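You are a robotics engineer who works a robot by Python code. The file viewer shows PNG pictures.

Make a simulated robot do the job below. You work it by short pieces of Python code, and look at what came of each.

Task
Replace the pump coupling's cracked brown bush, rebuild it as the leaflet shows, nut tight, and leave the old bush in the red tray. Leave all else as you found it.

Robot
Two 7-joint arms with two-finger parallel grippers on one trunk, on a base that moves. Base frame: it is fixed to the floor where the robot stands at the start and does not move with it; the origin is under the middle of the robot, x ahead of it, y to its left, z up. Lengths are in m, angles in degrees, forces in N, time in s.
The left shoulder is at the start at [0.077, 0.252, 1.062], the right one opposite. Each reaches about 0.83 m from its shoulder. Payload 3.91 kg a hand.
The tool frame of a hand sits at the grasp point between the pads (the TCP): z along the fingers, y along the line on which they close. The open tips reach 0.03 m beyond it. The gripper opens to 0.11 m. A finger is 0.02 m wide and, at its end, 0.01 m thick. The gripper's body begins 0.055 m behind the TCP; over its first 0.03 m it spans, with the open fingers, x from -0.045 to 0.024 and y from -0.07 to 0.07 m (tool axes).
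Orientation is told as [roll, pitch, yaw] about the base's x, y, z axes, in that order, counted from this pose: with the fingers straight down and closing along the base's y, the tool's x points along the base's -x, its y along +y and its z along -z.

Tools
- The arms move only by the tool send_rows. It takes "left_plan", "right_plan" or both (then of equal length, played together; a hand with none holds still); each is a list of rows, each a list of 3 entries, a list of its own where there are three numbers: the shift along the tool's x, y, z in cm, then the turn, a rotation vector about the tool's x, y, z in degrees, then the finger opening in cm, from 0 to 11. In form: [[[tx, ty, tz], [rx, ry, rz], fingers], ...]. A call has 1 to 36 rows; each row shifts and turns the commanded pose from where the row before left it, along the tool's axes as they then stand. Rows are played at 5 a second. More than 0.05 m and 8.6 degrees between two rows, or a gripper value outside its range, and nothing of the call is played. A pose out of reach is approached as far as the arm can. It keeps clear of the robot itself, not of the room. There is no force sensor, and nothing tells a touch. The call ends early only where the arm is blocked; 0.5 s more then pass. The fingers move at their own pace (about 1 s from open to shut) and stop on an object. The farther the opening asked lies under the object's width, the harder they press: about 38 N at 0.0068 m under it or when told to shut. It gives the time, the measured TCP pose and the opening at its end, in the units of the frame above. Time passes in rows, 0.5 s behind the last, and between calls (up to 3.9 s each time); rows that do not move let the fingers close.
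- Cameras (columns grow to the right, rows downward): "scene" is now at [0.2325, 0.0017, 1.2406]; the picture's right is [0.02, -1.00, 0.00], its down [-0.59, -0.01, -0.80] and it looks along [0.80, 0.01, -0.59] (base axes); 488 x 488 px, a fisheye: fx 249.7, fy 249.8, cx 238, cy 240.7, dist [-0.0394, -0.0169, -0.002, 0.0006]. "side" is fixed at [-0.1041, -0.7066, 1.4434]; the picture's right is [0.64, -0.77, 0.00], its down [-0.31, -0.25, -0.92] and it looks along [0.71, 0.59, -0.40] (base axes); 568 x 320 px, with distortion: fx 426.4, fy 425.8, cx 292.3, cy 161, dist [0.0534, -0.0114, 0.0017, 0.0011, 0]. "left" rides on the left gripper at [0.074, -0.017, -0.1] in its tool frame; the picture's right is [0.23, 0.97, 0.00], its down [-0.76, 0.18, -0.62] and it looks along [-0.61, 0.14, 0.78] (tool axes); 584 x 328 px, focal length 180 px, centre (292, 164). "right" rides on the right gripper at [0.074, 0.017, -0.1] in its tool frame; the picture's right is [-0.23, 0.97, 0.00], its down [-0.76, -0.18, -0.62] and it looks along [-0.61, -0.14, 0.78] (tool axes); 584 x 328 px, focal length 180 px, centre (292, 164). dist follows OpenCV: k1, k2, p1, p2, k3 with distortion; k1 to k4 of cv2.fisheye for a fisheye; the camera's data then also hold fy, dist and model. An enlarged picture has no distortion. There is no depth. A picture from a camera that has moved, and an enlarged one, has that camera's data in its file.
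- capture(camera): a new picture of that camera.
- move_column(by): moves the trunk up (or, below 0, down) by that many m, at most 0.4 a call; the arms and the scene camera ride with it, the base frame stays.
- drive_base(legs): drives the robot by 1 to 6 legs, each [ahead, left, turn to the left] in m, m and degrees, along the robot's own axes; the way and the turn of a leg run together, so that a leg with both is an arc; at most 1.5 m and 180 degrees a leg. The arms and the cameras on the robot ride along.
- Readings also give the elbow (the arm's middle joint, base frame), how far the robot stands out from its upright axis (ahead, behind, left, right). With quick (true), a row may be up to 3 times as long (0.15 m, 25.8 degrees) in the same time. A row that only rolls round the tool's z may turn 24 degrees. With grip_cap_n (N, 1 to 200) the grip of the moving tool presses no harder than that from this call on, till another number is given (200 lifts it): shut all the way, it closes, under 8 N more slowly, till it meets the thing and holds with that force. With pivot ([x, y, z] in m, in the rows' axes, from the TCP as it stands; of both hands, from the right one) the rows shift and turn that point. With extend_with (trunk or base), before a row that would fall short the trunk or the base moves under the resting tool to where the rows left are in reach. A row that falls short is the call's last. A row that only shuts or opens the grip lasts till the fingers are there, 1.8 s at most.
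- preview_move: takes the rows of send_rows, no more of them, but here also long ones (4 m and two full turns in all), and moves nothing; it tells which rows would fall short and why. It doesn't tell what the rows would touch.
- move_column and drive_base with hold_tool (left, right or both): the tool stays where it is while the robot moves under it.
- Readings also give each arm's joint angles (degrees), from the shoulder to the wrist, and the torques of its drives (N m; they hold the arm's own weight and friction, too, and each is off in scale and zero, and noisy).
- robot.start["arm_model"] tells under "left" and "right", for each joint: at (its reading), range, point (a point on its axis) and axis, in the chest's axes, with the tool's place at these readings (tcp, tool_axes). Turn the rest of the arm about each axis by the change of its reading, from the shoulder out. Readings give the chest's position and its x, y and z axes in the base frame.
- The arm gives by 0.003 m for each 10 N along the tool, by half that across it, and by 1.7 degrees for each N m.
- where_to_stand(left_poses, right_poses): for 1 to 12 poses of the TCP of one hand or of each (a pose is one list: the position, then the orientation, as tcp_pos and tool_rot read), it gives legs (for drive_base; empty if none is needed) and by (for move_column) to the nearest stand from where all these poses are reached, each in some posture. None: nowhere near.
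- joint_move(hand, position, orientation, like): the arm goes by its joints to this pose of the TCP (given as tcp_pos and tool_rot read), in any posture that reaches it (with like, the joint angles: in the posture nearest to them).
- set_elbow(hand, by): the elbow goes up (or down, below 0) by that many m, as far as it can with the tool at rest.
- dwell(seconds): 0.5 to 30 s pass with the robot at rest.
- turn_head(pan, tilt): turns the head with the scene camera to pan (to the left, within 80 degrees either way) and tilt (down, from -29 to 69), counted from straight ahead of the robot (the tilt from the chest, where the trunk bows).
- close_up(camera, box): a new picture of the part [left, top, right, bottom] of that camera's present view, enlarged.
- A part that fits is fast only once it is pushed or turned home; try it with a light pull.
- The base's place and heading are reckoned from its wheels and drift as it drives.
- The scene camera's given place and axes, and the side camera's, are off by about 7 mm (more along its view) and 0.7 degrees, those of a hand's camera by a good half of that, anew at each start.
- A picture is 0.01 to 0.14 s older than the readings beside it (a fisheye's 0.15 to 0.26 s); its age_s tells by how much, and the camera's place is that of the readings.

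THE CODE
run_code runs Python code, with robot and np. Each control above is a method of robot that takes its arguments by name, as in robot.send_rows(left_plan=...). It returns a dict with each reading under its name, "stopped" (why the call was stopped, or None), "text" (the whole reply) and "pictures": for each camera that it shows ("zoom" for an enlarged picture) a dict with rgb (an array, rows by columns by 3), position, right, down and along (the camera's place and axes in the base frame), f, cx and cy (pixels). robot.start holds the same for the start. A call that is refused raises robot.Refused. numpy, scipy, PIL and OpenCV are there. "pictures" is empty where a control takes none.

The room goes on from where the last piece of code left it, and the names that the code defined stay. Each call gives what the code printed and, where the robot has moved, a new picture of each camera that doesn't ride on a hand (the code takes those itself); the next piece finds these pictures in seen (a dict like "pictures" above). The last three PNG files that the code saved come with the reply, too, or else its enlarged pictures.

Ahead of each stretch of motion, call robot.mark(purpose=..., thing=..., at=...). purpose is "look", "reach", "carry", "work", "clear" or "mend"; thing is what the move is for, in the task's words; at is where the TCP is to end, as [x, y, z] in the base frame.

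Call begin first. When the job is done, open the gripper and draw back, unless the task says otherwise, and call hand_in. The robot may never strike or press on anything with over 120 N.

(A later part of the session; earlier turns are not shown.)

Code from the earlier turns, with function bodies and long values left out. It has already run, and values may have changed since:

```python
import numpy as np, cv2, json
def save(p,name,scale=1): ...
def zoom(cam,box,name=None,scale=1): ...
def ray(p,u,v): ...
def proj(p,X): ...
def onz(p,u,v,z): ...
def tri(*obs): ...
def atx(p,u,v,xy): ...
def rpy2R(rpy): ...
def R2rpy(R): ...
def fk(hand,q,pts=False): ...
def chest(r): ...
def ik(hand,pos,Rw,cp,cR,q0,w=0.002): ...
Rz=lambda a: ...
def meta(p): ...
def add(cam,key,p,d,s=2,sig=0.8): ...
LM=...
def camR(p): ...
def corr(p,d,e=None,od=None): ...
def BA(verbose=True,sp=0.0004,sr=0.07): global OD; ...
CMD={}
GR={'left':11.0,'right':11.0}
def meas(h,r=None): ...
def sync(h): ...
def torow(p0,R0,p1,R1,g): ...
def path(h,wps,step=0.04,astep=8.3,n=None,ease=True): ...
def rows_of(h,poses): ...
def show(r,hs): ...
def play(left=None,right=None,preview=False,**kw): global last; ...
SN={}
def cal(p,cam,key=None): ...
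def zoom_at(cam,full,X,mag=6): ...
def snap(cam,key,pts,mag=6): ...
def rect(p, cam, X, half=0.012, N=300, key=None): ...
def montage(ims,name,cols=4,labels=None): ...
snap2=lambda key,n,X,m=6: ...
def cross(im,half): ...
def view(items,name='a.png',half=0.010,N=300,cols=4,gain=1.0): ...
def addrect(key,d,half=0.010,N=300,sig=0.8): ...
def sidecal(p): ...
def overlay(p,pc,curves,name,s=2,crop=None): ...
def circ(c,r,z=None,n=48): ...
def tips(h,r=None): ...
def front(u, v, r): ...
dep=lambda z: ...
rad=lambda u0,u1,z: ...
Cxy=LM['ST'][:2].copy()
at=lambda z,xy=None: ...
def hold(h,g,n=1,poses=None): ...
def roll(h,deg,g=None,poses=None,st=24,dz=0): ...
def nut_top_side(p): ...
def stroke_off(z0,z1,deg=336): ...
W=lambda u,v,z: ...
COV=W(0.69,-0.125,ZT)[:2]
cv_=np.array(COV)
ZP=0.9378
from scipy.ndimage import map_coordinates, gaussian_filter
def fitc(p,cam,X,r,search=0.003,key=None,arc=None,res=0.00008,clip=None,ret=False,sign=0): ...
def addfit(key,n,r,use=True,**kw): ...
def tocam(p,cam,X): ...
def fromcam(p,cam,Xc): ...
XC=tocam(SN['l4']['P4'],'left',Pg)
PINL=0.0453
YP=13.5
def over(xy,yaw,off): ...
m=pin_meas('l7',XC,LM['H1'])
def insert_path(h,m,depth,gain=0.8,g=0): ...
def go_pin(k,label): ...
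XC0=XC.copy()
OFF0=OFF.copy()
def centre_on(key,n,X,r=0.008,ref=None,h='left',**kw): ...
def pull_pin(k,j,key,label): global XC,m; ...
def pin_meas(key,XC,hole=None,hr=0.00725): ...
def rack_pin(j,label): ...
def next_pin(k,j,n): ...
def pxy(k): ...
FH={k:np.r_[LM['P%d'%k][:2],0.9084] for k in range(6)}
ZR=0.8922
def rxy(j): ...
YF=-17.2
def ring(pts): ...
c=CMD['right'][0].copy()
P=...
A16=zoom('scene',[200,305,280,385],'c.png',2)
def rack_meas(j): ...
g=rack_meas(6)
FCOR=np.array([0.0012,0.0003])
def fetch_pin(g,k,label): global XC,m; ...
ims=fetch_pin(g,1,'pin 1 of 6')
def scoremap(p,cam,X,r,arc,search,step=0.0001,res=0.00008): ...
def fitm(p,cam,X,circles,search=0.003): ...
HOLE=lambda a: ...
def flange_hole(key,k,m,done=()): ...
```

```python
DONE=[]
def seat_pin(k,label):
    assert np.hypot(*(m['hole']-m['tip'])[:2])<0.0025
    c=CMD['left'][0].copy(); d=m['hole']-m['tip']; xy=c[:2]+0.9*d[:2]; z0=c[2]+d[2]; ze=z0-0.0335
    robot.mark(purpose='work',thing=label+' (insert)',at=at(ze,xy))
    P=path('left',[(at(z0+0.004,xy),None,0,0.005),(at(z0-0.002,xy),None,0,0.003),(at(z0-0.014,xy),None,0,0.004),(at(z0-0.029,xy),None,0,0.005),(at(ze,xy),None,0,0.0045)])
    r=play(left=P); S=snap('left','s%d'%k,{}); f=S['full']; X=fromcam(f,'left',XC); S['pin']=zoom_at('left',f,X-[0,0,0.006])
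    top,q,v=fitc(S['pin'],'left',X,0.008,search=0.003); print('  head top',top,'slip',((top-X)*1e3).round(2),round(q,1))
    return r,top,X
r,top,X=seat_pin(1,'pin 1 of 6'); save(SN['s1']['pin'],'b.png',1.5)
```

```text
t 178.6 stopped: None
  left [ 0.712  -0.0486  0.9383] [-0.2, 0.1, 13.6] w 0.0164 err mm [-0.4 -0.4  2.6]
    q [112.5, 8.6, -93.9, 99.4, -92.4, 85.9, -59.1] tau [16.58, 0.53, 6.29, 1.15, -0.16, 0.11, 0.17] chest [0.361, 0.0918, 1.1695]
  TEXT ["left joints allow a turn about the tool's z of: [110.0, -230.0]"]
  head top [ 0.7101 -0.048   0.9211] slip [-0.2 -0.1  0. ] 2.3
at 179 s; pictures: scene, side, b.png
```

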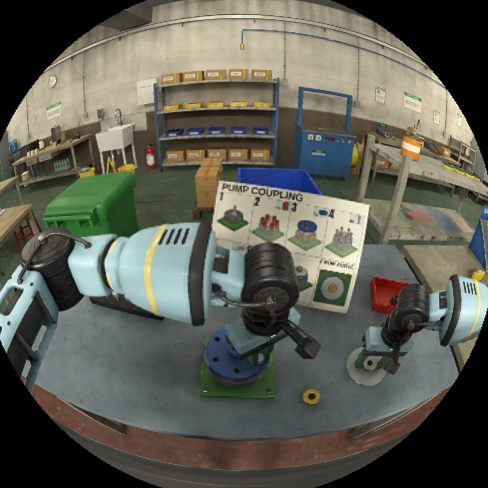

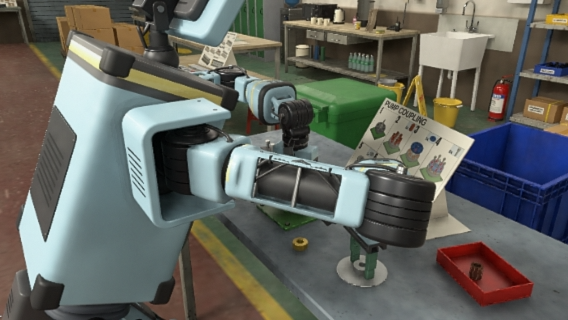

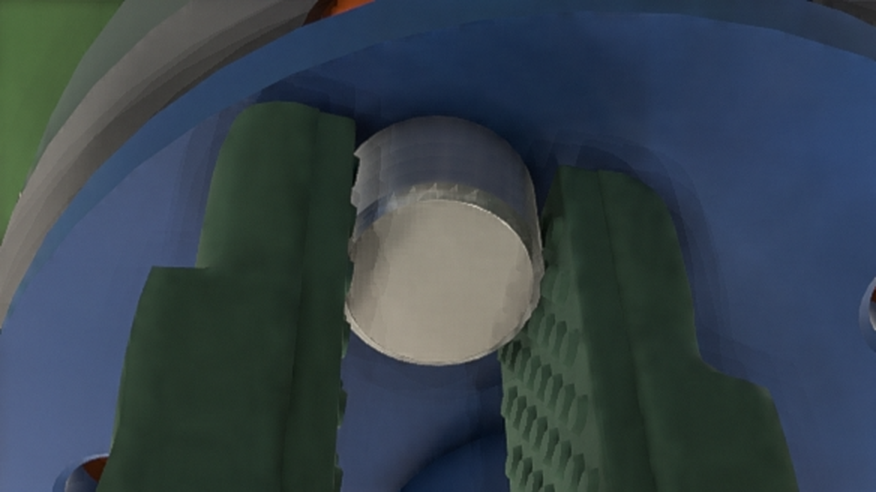

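```python
def release_and_go(k,j,label,nlabel):
    DONE.append(k); c=CMD['left'][0].copy()
    robot.mark(purpose='clear',thing=label,at=at(c[2]+0.002,c[:2]))
    P=path('left',[(at(c[2]+0.002,c[:2]),None,0.0)]); P=hold('left',2.7,1,P); play(left=P)
    if j is None: return
    t=rxy(j); p0=c[:2]; zc=0.997 if k in(0,1,2) else 0.975
    robot.mark(purpose='reach',thing=nlabel,at=at(ZR,t))
    P=path('left',[(at(c[2]+0.017,p0),YP,2.7,0.015),(at(zc-0.008,p0),YP,2.7,0.03),(at(zc+0.003,p0*.9+t*.1),YP,2.8,0.04),(at(zc,p0*.65+t*.35),YP,2.9,0.046),(at(0.95,p0*.1+t*.9),YP,2.9,0.047),(at(0.918,t),YP,2.9,0.026),(at(ZR,t),YP,2.9,0.009)])
    r=play(left=P); assert r['stopped'] is None
    return rack_meas(j)
def cycle(kdone,j,k,n):
    g=release_and_go(kdone,j,'pin %d of 6'%(n-1),'pin %d of 6'%n)
    ims=fetch_pin(g,k,'pin %d of 6'%n); i2=flange_hole('f%d'%k,k,m,DONE)
    montage(ims[:4]+i2[:1],'a.png',5); save(SN['f%d'%k]['pin'],'b.png',1.5)
FCOR=np.array([0.0014,0.0004])
cycle(1,5,2,2)
```

```text
t 179.3 stopped: None
  left [ 0.712  -0.0486  0.9382] [-0.2, 0.1, 13.6] w 0.0265 err mm [-0.4 -0.4  0.5]
    q [112.6, 8.5, -93.9, 99.4, -92.4, 86.0, -59.1] tau [18.19, 0.07, 8.01, 1.15, -0.11, -0.06, 0.1] chest [0.3613, 0.0918, 1.1694]
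  TEXT ["left joints allow a turn about the tool's z of: [110.0, -230.0]"]
t 183.0 stopped: None
  left [0.9661 0.1908 0.8937] [0.0, -0.2, 13.5] w 0.0285 err mm [0.6 0.6 1.5]
    q [108.7, 37.8, -94.2, 76.7, -92.7, 81.5, -110.9] tau [21.16, 1.68, 7.7, 1.4, -0.18, -0.16, 0.12] chest [0.362, 0.0923, 1.1683]
  TEXT ["left joints allow a turn about the tool's z of: [60.0, -280.0]"]
g5 head-grip [ 1.  -0.2 -1.8] 4.1 head-hole [ 0.4 -0.2 30.3] 3.4 hole-model [-0.4 -0.4  0. ]
t 187.5 stopped: None
  left [ 0.7579 -0.0608  0.978 ] [0.0, -0.2, 13.6] w 0.0167 err mm [-0.5  1.2  0.3]
    q [115.8, 7.2, -91.3, 89.3, -88.4, 89.0, -68.1] tau [19.68, 0.23, 7.95, 0.96, -0.19, -0.16, 0.15] chest [0.3597, 0.0927, 1.1723]
  TEXT ["left joints allow a turn about the tool's z of: [100.0, -240.0]"]
f2 top [ 0.7572 -0.0626  0.9605] 2.5 tip-top mm [  0.1   -0.56 -45.3 ] 3.3
   hole-model mm [ 0.17 -0.7   0.  ] 2.3 hole-tip [-0.96  0.08 -6.77]
  own fit: off model [-0.56 -1.18  0.  ] 5.7
   0 [-0.5 -1.9  0. ] 7.7
   1 [-0.2 -1.5  0. ] 2.9
   3 [-1.5  0.2  0. ] 1.9
   4 [-1.1 -1.5  0. ] 5.8
   5 [-1.  -1.8  0. ] 7.2
   ST [-0.8 -1.9  0. ] 14.1
  hole-tip [-1.7  -0.4  -6.77]
at 187 s; pictures: scene, side, a.png, b.png
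```

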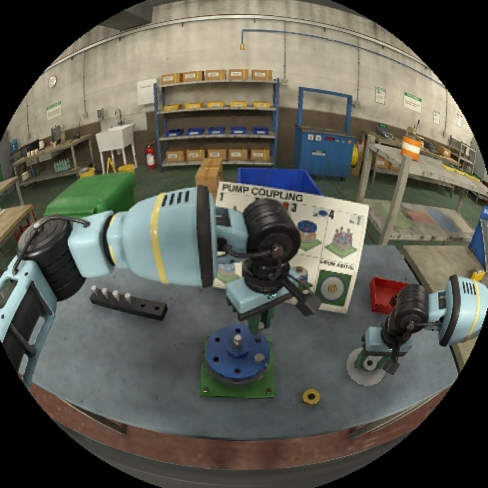

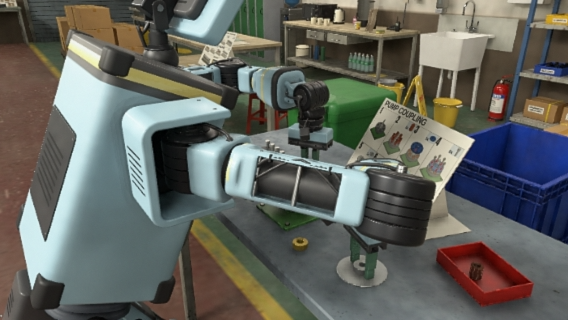

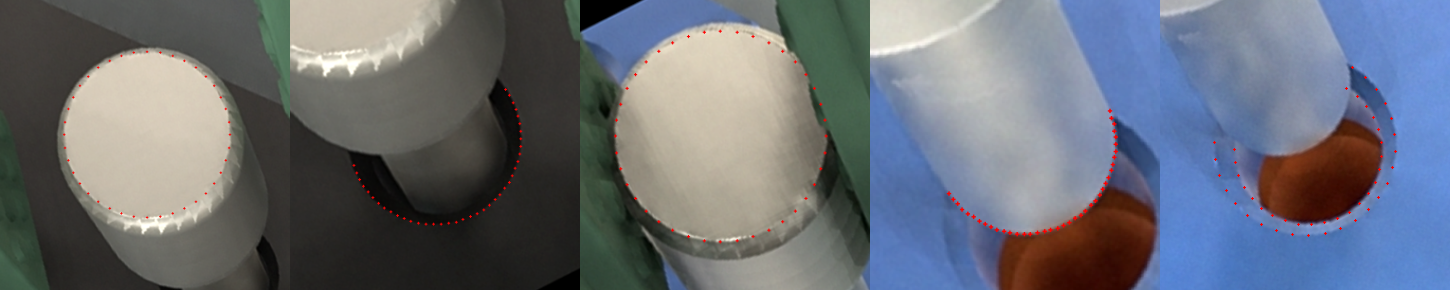

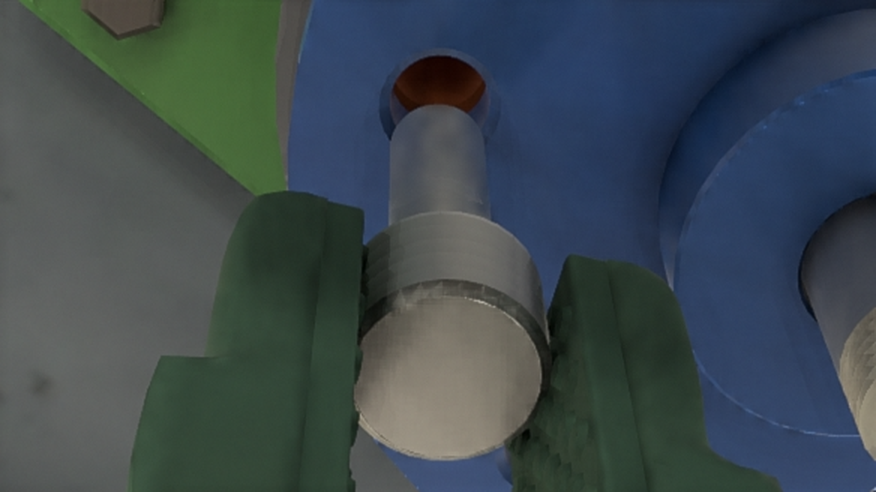

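```python
def flange_hole(key,k,m,done=()):
    S=SN[key]; f=S['full']; cpos=cal(f,'left')['position']; dd=cpos-m['top']; a0=np.degrees(np.arctan2(dd[1],dd[0]))
    hc,q,v=fitm(S['hole'],'left',np.r_[m['tip'][:2],FH[k][2]],HOLE((a0-120,a0+120))); ims=[v]; obs=[(FH[k],hc,q)]
    for kk in list(range(6))+['ST']:
        if kk==k: continue
        X=LM['ST'] if kk=='ST' else LM['P%d'%kk] if kk in done else FH[kk]
        z=zoom_at('left',f,X)
        if z is None: continue
        P,qq,v=fitm(z,'left',X,[(0,0.006,(0,356))] if kk=='ST' else [(0,0.008,(0,356))] if kk in done else HOLE((0,356)))
        if qq>4: obs.append((X,P,qq))
    A=[];b=[]
    for X,P,qq in obs:
        s=(X[:2]-cpos[:2])/(cpos[2]-X[2]); A+=[[1,0,-s[0]],[0,1,-s[1]]]; b+=list((P-X)[:2])
    A=np.array(A+[[0,0,0.12]]); b=np.array(b+[0]); x=np.linalg.lstsq(A,b,rcond=None)[0]
    s=(FH[k][:2]-cpos[:2])/(cpos[2]-FH[k][2]); m['hole']=np.r_[hc[:2]+s*x[2],FH[k][2]-x[2]]
    print('  own q',round(q,1),'n',len(obs),'shift, extra depth mm',(x*1e3).round(2),'res',(np.abs(A@x-b).max()*1e3).round(2),'hole-tip',((m['hole']-m['tip'])*1e3).round(2))
    assert q>3
    return ims
flange_hole('f2',2,m,DONE)
r,top,X=seat_pin(2,'pin 2 of 6'); save(SN['s2']['pin'],'c.png',1.5)
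```

```text
own q 5.7 n 5 shift, extra depth mm [-0.49 -1.12  0.93] res 0.28 hole-tip [-1.35 -0.21 -7.69]
t 189.8 stopped: None
  left [ 0.7575 -0.0622  0.938 ] [0.0, -0.2, 13.5] w 0.0167 err mm [0.3 0.  1.5]
    q [112.3, 6.9, -93.9, 88.9, -91.8, 85.9, -68.0] tau [18.76, -0.15, 7.46, 0.76, -0.12, -0.16, 0.06] chest [0.3596, 0.0929, 1.1723]
  TEXT ["left joints allow a turn about the tool's z of: [100.0, -240.0]"]
  head top [ 0.7554 -0.0622  0.922 ] slip [0.7  0.36 0.  ] 2.4
at 190 s; pictures: scene, side, c.png
```

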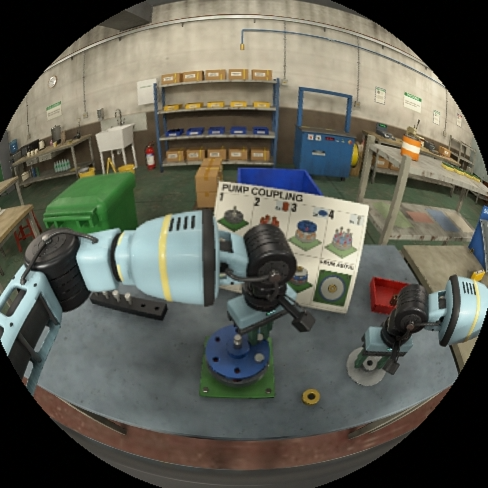

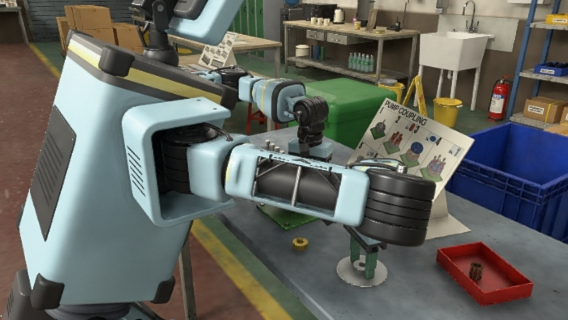

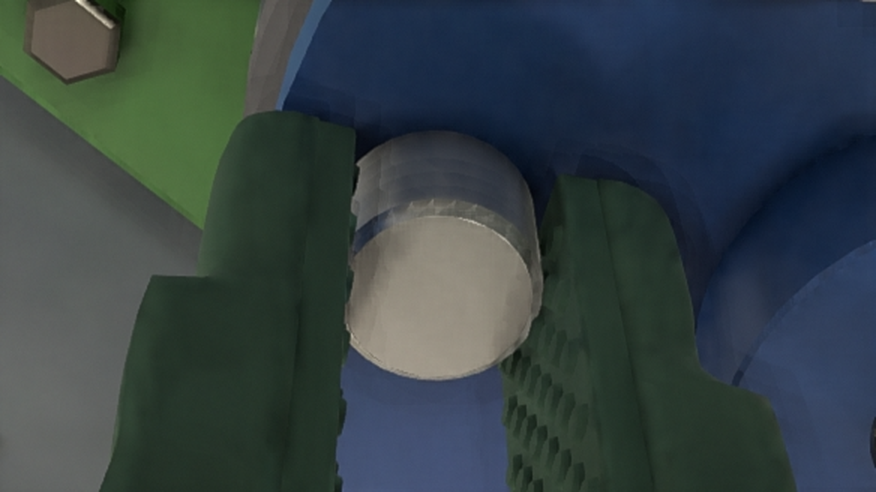

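```python
FCOR=np.array([0.0009,0.0003])
cycle(2,4,0,3)
```

```text
t 190.5 stopped: None
  left [ 0.7566 -0.0623  0.9386] [0.1, -0.2, 13.5] w 0.0265 err mm [-0.6 -0.1  0.1]
    q [112.4, 6.9, -93.8, 89.0, -91.7, 86.0, -68.0] tau [20.38, 0.79, 8.13, 1.2, -0.09, -0.07, 0.09] chest [0.3597, 0.0928, 1.1723]
  TEXT ["left joints allow a turn about the tool's z of: [100.0, -240.0]"]
t 194.4 stopped: None
  left [0.9823 0.2293 0.8923] [-0.2, -0.2, 13.4] w 0.0284 err mm [0.2 0.5 0.1]
    q [106.8, 41.0, -92.2, 73.8, -93.4, 81.5, -117.1] tau [20.61, 1.4, 7.32, 1.1, -0.16, -0.16, 0.08] chest [0.3596, 0.0928, 1.1725]
  TEXT ["left joints allow a turn about the tool's z of: [50.0, -290.0]"]
g4 head-grip [ 0.5 -0.6 -1.6] 4.3 head-hole [ 0.2 -0.1 30.3] 3.6 hole-model [ 0.8 -0.6  0. ]
t 198.8 stopped: None
  left [ 0.6998 -0.0008  0.9779] [0.0, 0.1, 13.4] w 0.0167 err mm [-0.6  0.8  0.2]
    q [117.5, 15.9, -91.5, 110.6, -87.5, 88.3, -55.7] tau [17.41, 0.46, 7.83, 0.72, -0.11, -0.07, 0.09] chest [0.3624, 0.0921, 1.1686]
  TEXT ["left joints allow a turn about the tool's z of: [110.0, -230.0]"]
f0 top [ 0.7003 -0.0023  0.9619] 2.3 tip-top mm [ -0.22  -0.04 -45.3 ] 2.8
   hole-model mm [ 2.18 -0.49  0.  ] 2.4 hole-tip [ 0.76 -0.1  -8.16]
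  own q 5.1 n 3 shift, extra depth mm [ 0.78 -1.1  -1.34] res 0.16 hole-tip [-0.6  -0.68 -6.82]
at 199 s; pictures: scene, side, a.png, b.png
```

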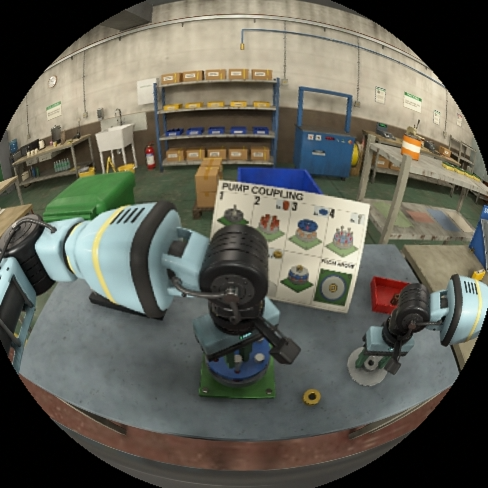

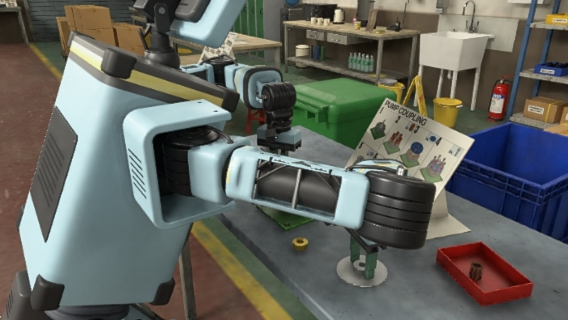

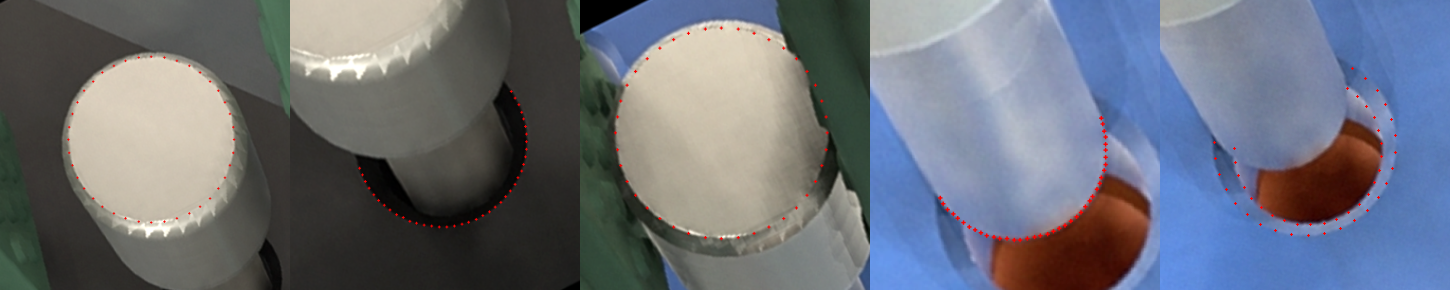

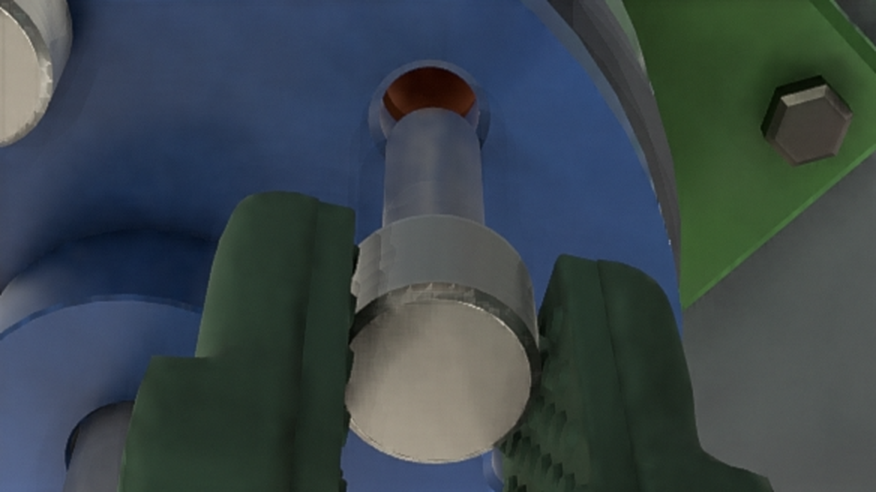

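```python
r,top,X=seat_pin(0,'pin 3 of 6'); save(SN['s0']['pin'],'c.png',1.5)
assert r['stopped'] is None and abs(top[2]-0.9213)<0.0022 and np.hypot(*(top-X)[:2])<0.0014
cycle(0,3,3,4)
```

```text
t 201.2 stopped: None
  left [ 0.6994 -0.0021  0.9374] [0.1, 0.1, 13.4] w 0.0167 err mm [-0.5  0.1  0. ]
    q [113.8, 15.6, -94.7, 110.2, -92.2, 85.6, -55.5] tau [17.97, 0.83, 7.89, 1.27, -0.18, -0.19, 0.15] chest [0.3625, 0.0922, 1.1686]
  TEXT ["left joints allow a turn about the tool's z of: [110.0, -230.0]"]
  head top [ 0.6994 -0.0021  0.9221] slip [0.94 0.32 0.  ] 2.4
t 201.8 stopped: None
  left [ 0.7003 -0.0014  0.9405] [0.1, 0.1, 13.4] w 0.0264 err mm [0.4 0.8 1.1]
    q [113.9, 15.6, -94.6, 110.3, -92.1, 85.7, -55.5] tau [18.66, 0.29, 8.27, 0.85, -0.02, 0.03, 0.06] chest [0.3625, 0.0921, 1.1686]
  TEXT ["left joints allow a turn about the tool's z of: [110.0, -230.0]"]
t 205.8 stopped: None
  left [1.0006 0.2676 0.8927] [-0.2, -0.2, 13.2] w 0.0283 err mm [1.8 0.2 0.5]
    q [108.0, 43.4, -93.6, 70.2, -91.7, 80.9, -123.3] tau [20.78, 1.06, 7.1, 0.99, -0.12, -0.07, 0.12] chest [0.3621, 0.0917, 1.1695]
  TEXT ["left joints allow a turn about the tool's z of: [40.0, -290.0]"]
g3 head-grip [ 1.5 -0.3 -2.6] 4.2 head-hole [ 1.1  0.3 30.3] 3.4 hole-model [ 1.4 -1.1  0. ]
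t 210.3 stopped: None
  left [ 0.7917 -0.0311  0.9795] [-0.2, -0.2, 13.2] w 0.0165 err mm [-1.2 -2.1  1.8]
    q [117.2, 12.9, -92.0, 90.2, -87.6, 88.6, -73.1] tau [19.79, 1.06, 7.9, 0.48, -0.13, -0.07, 0.05] chest [0.3619, 0.092, 1.169]
  TEXT ["left joints allow a turn about the tool's z of: [90.0, -240.0]"]
f3 top [ 0.7908 -0.0296  0.9618] 2.3 tip-top mm [ -0.06  -0.5  -45.3 ] 3.0
   hole-model mm [1.53 0.51 0.  ] 2.7 hole-tip [ 1.86  1.34 -8.09]
  own q 5.5 n 4 shift, extra depth mm [-0.22 -0.26 -1.71] res 0.26 hole-tip [ 0.35  0.65 -6.38]
at 210 s; pictures: scene, side, c.png, a.png, b.png
```

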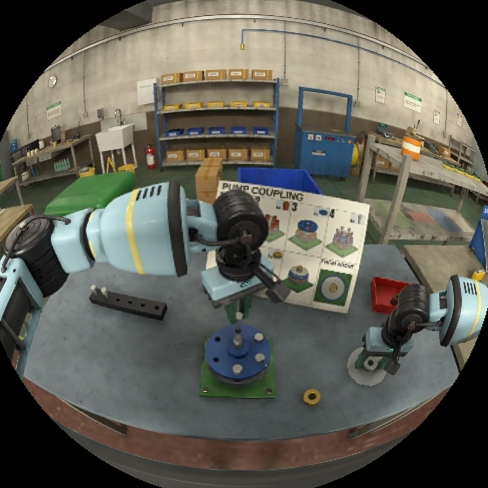

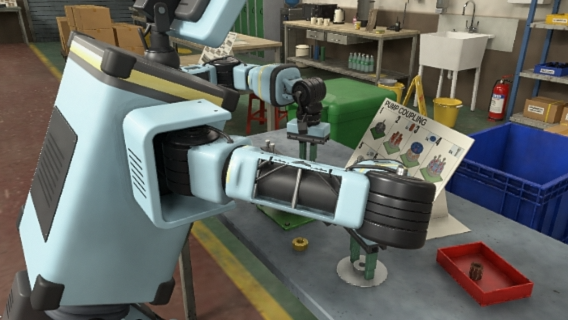

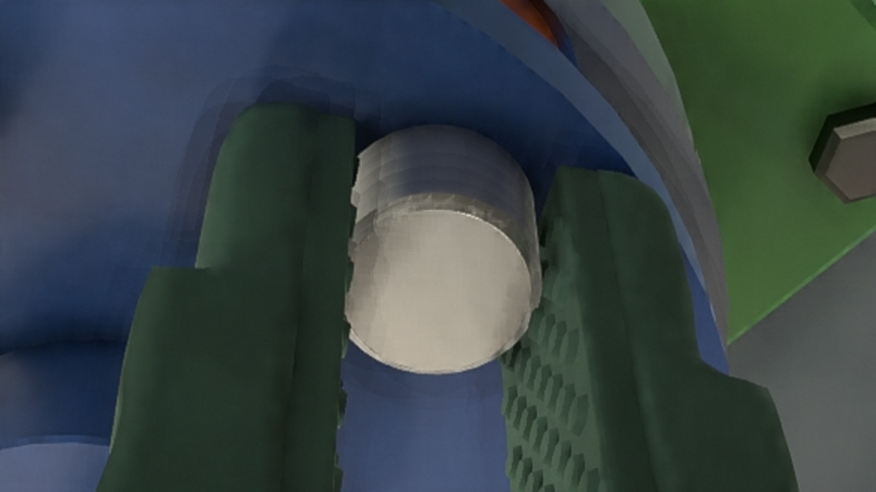

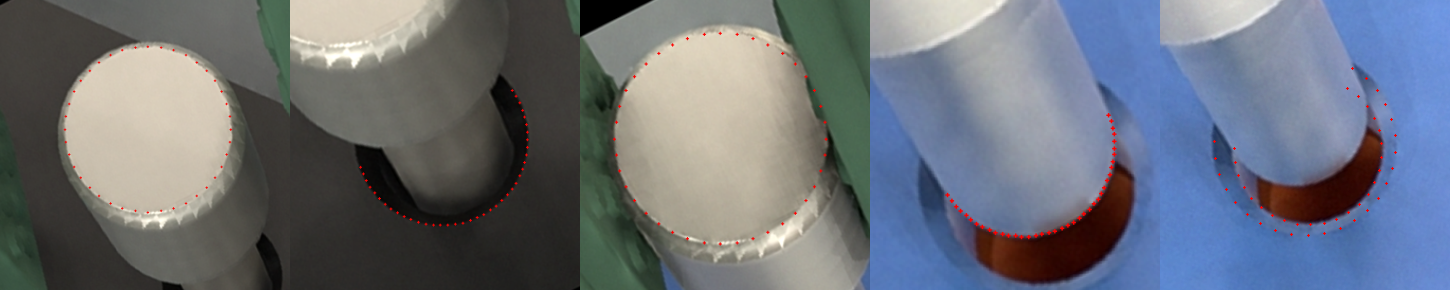

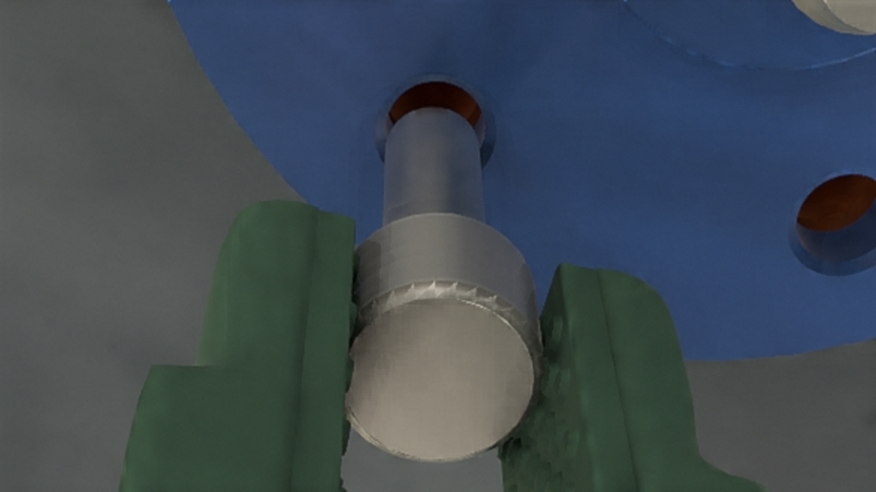

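```python
m['hole'][2]-=0.001
r,top,X=seat_pin(3,'pin 4 of 6'); save(SN['s3']['pin'],'c.png',1.5)
assert r['stopped'] is None and abs(top[2]-0.9213)<0.0025 and np.hypot(*(top-X)[:2])<0.0016
cycle(3,2,5,5)
```

```text
t 212.4 stopped: None
  left [ 0.7936 -0.0288  0.9379] [-0.1, -0.2, 13.2] w 0.0165 err mm [ 0.4 -0.3  1.1]
    q [113.5, 12.9, -94.3, 89.8, -91.0, 85.5, -73.4] tau [18.41, -0.1, 7.25, 0.53, -0.18, -0.23, 0.08] chest [0.3619, 0.0923, 1.169]
  TEXT ["left joints allow a turn about the tool's z of: [90.0, -240.0]"]
  head top [ 0.792  -0.0265  0.921 ] slip [0.5  0.36 0.  ] 2.6
t 213.2 stopped: None
  left [ 0.7925 -0.029   0.9391] [-0.1, -0.2, 13.2] w 0.0265 err mm [-0.7 -0.5  0.3]
    q [113.6, 12.8, -94.3, 89.8, -91.0, 85.6, -73.3] tau [20.87, 0.82, 7.95, 1.29, -0.05, -0.07, 0.13] chest [0.3619, 0.0922, 1.169]
  TEXT ["left joints allow a turn about the tool's z of: [90.0, -240.0]"]
t 217.0 stopped: None
  left [1.0164 0.3064 0.8922] [-0.1, 0.1, 13.2] w 0.0284 err mm [1.  0.4 0. ]
    q [107.8, 45.0, -93.7, 64.9, -90.5, 80.6, -130.3] tau [20.88, 1.19, 6.97, 1.03, -0.14, -0.11, 0.09] chest [0.3613, 0.0917, 1.1715]
  TEXT ["left joints allow a turn about the tool's z of: [40.0, -300.0]"]
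g2 head-grip [ 1.2 -1.7 -0.6] 4.8 head-hole [ 0.4 -0.6 30.3] 3.6 hole-model [ 0.9 -1.1  0. ]
t 221.5 stopped: None
  left [0.7359 0.0304 0.9758] [-0.1, 0.0, 13.2] w 0.0164 err mm [ 0.5 -1.2 -1.9]
    q [117.4, 22.8, -92.3, 111.3, -87.8, 87.8, -62.1] tau [18.38, 1.19, 7.86, 0.88, -0.14, -0.1, 0.15] chest [0.3616, 0.0917, 1.1698]
  TEXT ["left joints allow a turn about the tool's z of: [110.0, -230.0]"]
f5 top [0.7339 0.031  0.9607] 2.7 tip-top mm [  0.04  -0.12 -45.3 ] 2.9
   hole-model mm [ 0.24 -0.82  0.  ] 2.3 hole-tip [-0.   -0.4  -7.01]
  own q 5.7 n 3 shift, extra depth mm [-0.2  -0.71  0.09] res 0.49 hole-tip [-0.77 -0.68 -7.1 ]
at 222 s; pictures: scene, side, c.png, a.png, b.png
```

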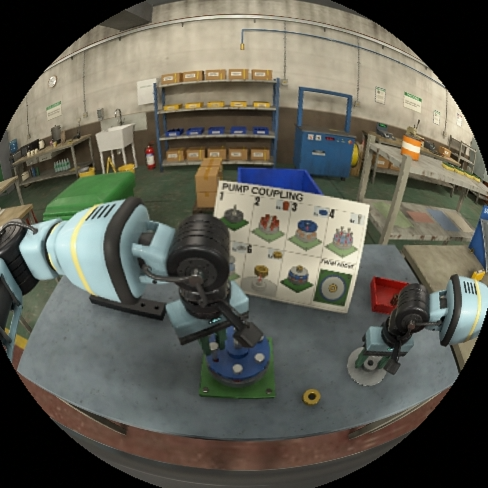

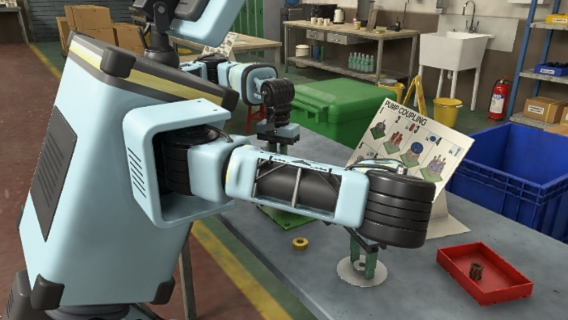

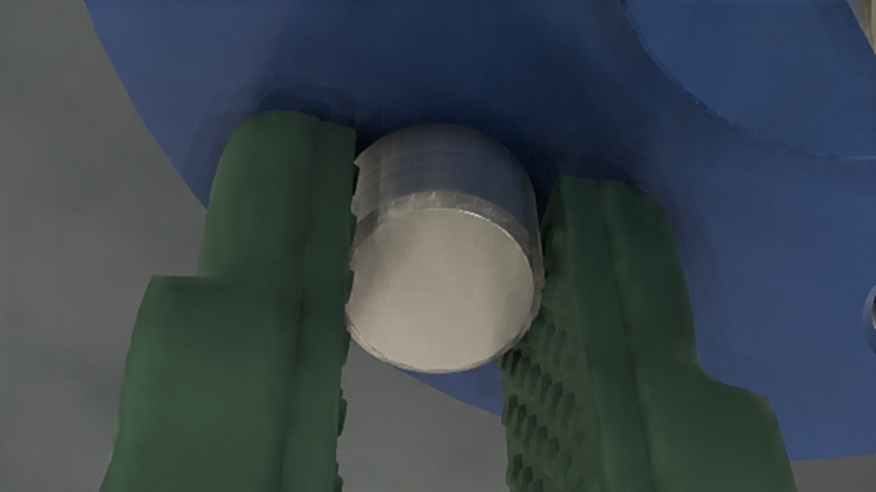

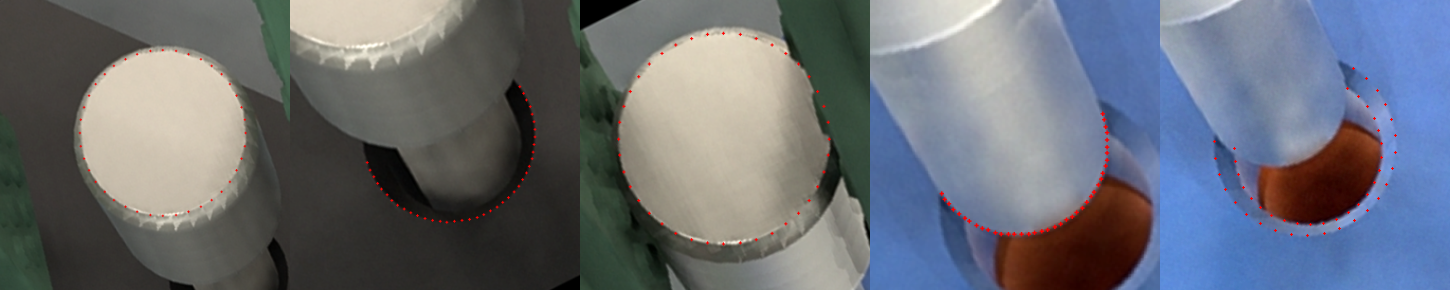

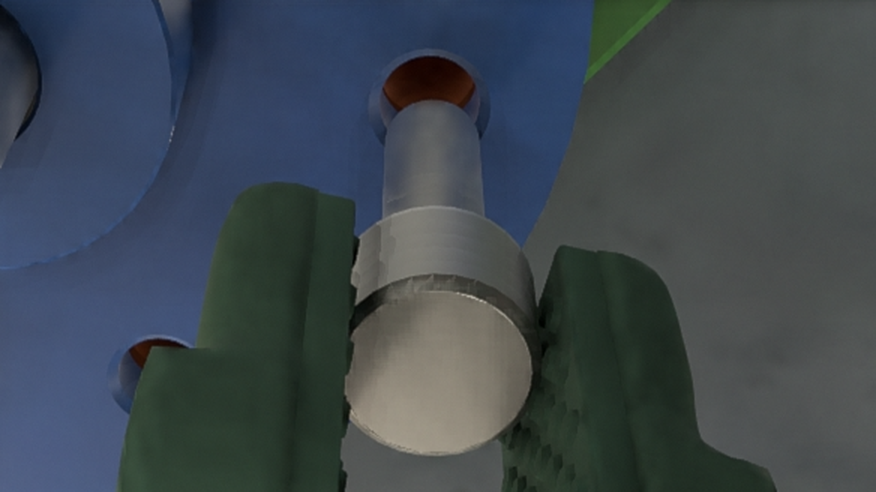

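```python
m['hole'][2]-=0.0007
r,top,X=seat_pin(5,'pin 5 of 6'); save(SN['s5']['pin'],'c.png',1.5)
assert r['stopped'] is None and abs(top[2]-0.9213)<0.0025 and np.hypot(*(top-X)[:2])<0.0016
RCOR=np.array([0.0016,-0.0012])
cycle(5,1,4,6)
```

```text
t 223.8 stopped: None
  left [0.7351 0.0323 0.9374] [-0.1, 0.0, 13.2] w 0.0164 err mm [0.4 1.3 1. ]
    q [113.7, 22.7, -95.1, 110.9, -92.5, 85.1, -62.0] tau [17.33, -0.06, 7.1, 0.95, -0.13, -0.16, 0.14] chest [0.3615, 0.0919, 1.1698]
  TEXT ["left joints allow a turn about the tool's z of: [110.0, -230.0]"]
  head top [0.7325 0.0308 0.9219] slip [0.44 0.08 0.  ] 2.5
t 224.6 stopped: None
  left [0.7346 0.0314 0.9383] [-0.1, 0.0, 13.2] w 0.0265 err mm [-0.1  0.4 -0.1]
    q [113.8, 22.7, -95.0, 111.0, -92.4, 85.2, -62.0] tau [18.55, 0.58, 7.85, 1.14, -0.09, -0.07, 0.1] chest [0.3616, 0.0919, 1.1698]
  TEXT ["left joints allow a turn about the tool's z of: [110.0, -230.0]"]
t 228.9 stopped: None
  left [1.0326 0.3434 0.8917] [0.1, -0.1, 13.4] w 0.0284 err mm [-0.3 -0.5 -0.5]
    q [108.8, 45.5, -94.6, 58.3, -89.1, 80.5, -137.5] tau [20.83, 1.16, 6.42, 0.54, -0.17, -0.14, 0.14] chest [0.3621, 0.0911, 1.168]
  TEXT ["left joints allow a turn about the tool's z of: [30.0, -310.0]"]
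g1 head-grip [-0.5 -0.1 -0.4] 4.9 head-hole [ 0.2  0.4 30.3] 3.5 hole-model [ 0.2 -1.6  0. ]
t 233.6 stopped: None
  left [0.7806 0.0186 0.9777] [-0.1, 0.0, 13.3] w 0.0166 err mm [-1.1  0.7  0. ]
    q [117.2, 21.1, -92.5, 101.0, -87.7, 87.9, -70.6] tau [20.19, 0.75, 8.38, 1.01, -0.11, -0.11, 0.15] chest [0.3613, 0.0917, 1.1699]
  TEXT ["left joints allow a turn about the tool's z of: [100.0, -240.0]"]
f4 top [0.78   0.0185 0.9619] 2.5 tip-top mm [ -0.3    0.64 -45.3 ] 3.3
   hole-model mm [0.31 1.02 0.  ] 2.4 hole-tip [ 0.56 -0.5  -8.17]
  own q 5.1 n 1 shift, extra depth mm [-0.35  0.43  0.  ] res 0.0 hole-tip [-0.1  -1.1  -8.17]
at 234 s; pictures: scene, side, c.png, a.png, b.png
```

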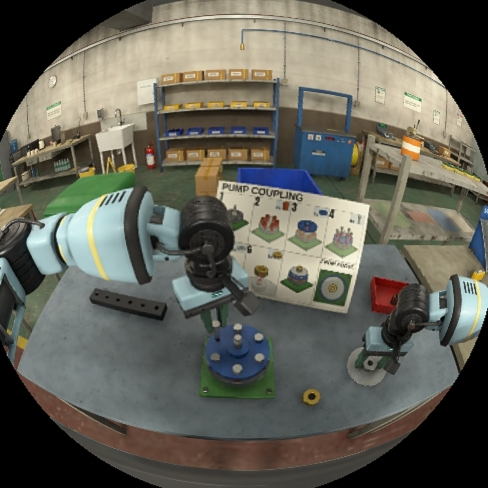

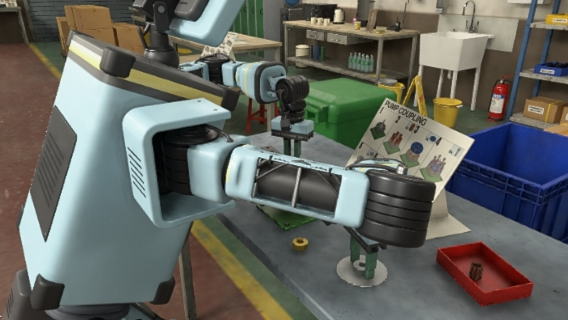

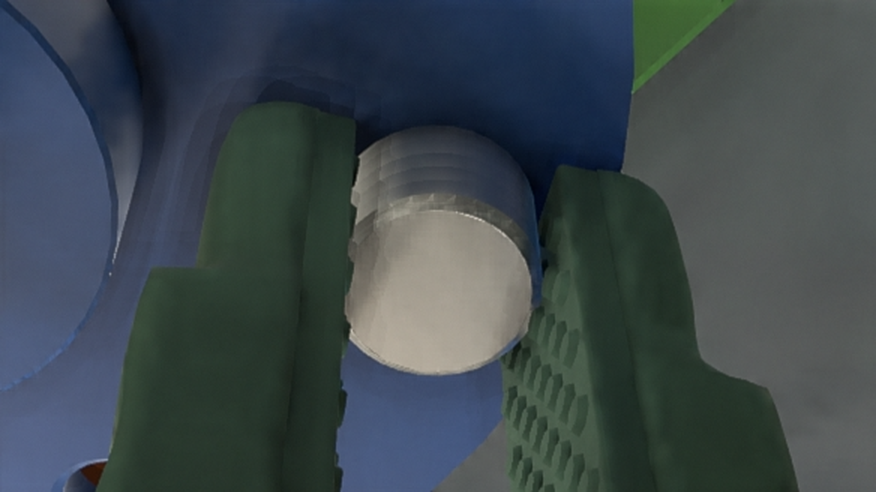

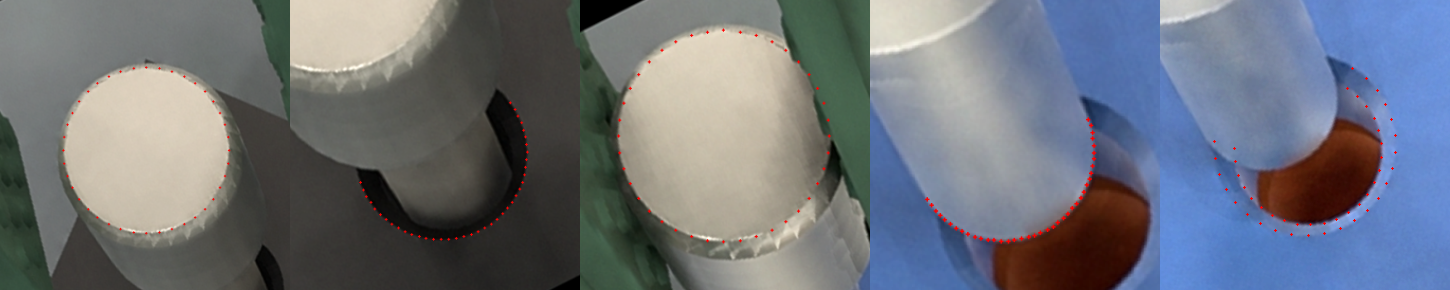

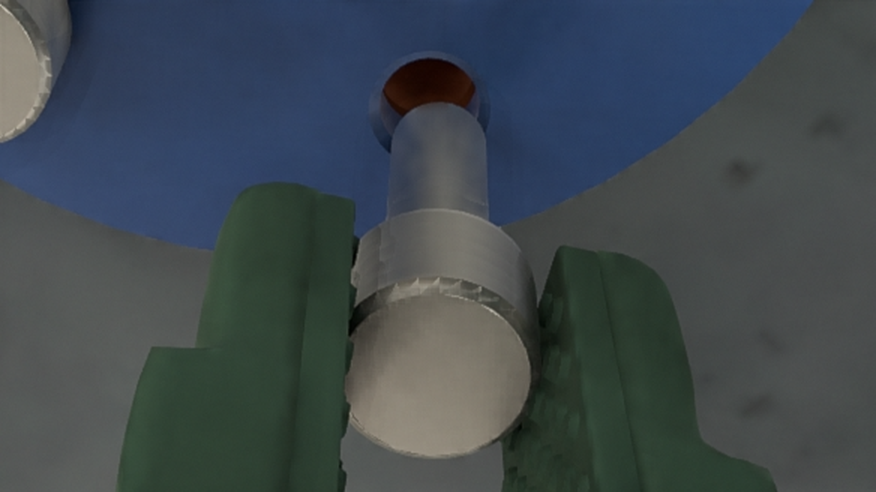

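```python
r,top,X=seat_pin(4,'pin 6 of 6')
assert r['stopped'] is None and abs(top[2]-0.9213)<0.0025 and np.hypot(*(top-X)[:2])<0.0016
release_and_go(4,None,'pin 6 of 6',None)
c=CMD['left'][0].copy(); PARK=np.array([0.835,0.205,1.10])
robot.mark(purpose='clear',thing='pin 6 of 6',at=PARK.tolist())
play(left=path('left',[(at(c[2]+0.017,c[:2]),YP,2.7,0.015),(at(0.985,c[:2]),11,2.9,0.03),(at(1.04,c[:2]*.7+PARK[:2]*.3),2,5,0.04),(PARK,-16,8.0,0.04)]))
A17=zoom('scene',[200,305,280,385],'c.png',2)
pts={k:fitc(A17,'scene',LM['P%d'%k],0.008)[0] for k in range(6)}; ring(pts); print({k:((pts[k]-LM['P%d'%k])*1e3).round(1)[:2] for k in pts})
S=snap('left','l40',{'all':at(0.915)+[3]}); save(S['all'],'b.png',2)
snap('right','r34',{'cov':at(0.835,COV)+[3]}); montage([np.asarray(SN[k]['cov']['rgb']) for k in('r16','r18','r34')],'a.png',2)
```

```text
t 235.8 stopped: None
  left [0.7809 0.017  0.9379] [-0.1, 0.0, 13.3] w 0.0166 err mm [-0.7  0.1  1.9]
    q [114.4, 20.7, -95.9, 100.4, -91.1, 84.1, -70.7] tau [18.3, 0.7, 7.12, 1.21, -0.11, -0.28, 0.13] chest [0.3612, 0.0918, 1.1698]
  TEXT ["left joints allow a turn about the tool's z of: [100.0, -240.0]"]
  head top [0.781  0.0174 0.921 ] slip [0.68 0.12 0.  ] 2.6
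t 236.5 stopped: None
  left [0.7818 0.0167 0.9386] [-0.1, 0.0, 13.3] w 0.0266 err mm [ 0.2 -0.2  0.6]
    q [114.5, 20.8, -95.9, 100.5, -91.0, 84.2, -70.6] tau [19.72, 1.08, 8.01, 0.83, -0.07, -0.05, 0.06] chest [0.3613, 0.0917, 1.1697]
  TEXT ["left joints allow a turn about the tool's z of: [100.0, -240.0]"]
t 239.0 stopped: None
  left [0.8339 0.207  1.0997] [0.1, -0.3, -16.1] w 0.0798 err mm [-1.1  2.  -0.3]
    q [126.9, 50.0, -83.4, 108.7, -77.1, 102.5, -119.3] tau [17.17, -1.1, 7.26, -0.06, -0.18, 0.03, 0.13] chest [0.3614, 0.0919, 1.1694]
  TEXT ["left joints allow a turn about the tool's z of: [50.0, -300.0]"]
ring: centre off mm [-0.1  -0.41] angle -0.27 scale 1.0045 res 0.33
{0: array([-0.2, -0.3]), 1: array([-0.2, -0.3]), 2: array([-0.6, -0.9]), 3: array([ 0.2, -0.4]), 4: array([ 0.2, -0.8]), 5: array([-0. ,  0.1])}
at 239 s; pictures: scene, side, c.png, b.png, a.png
```

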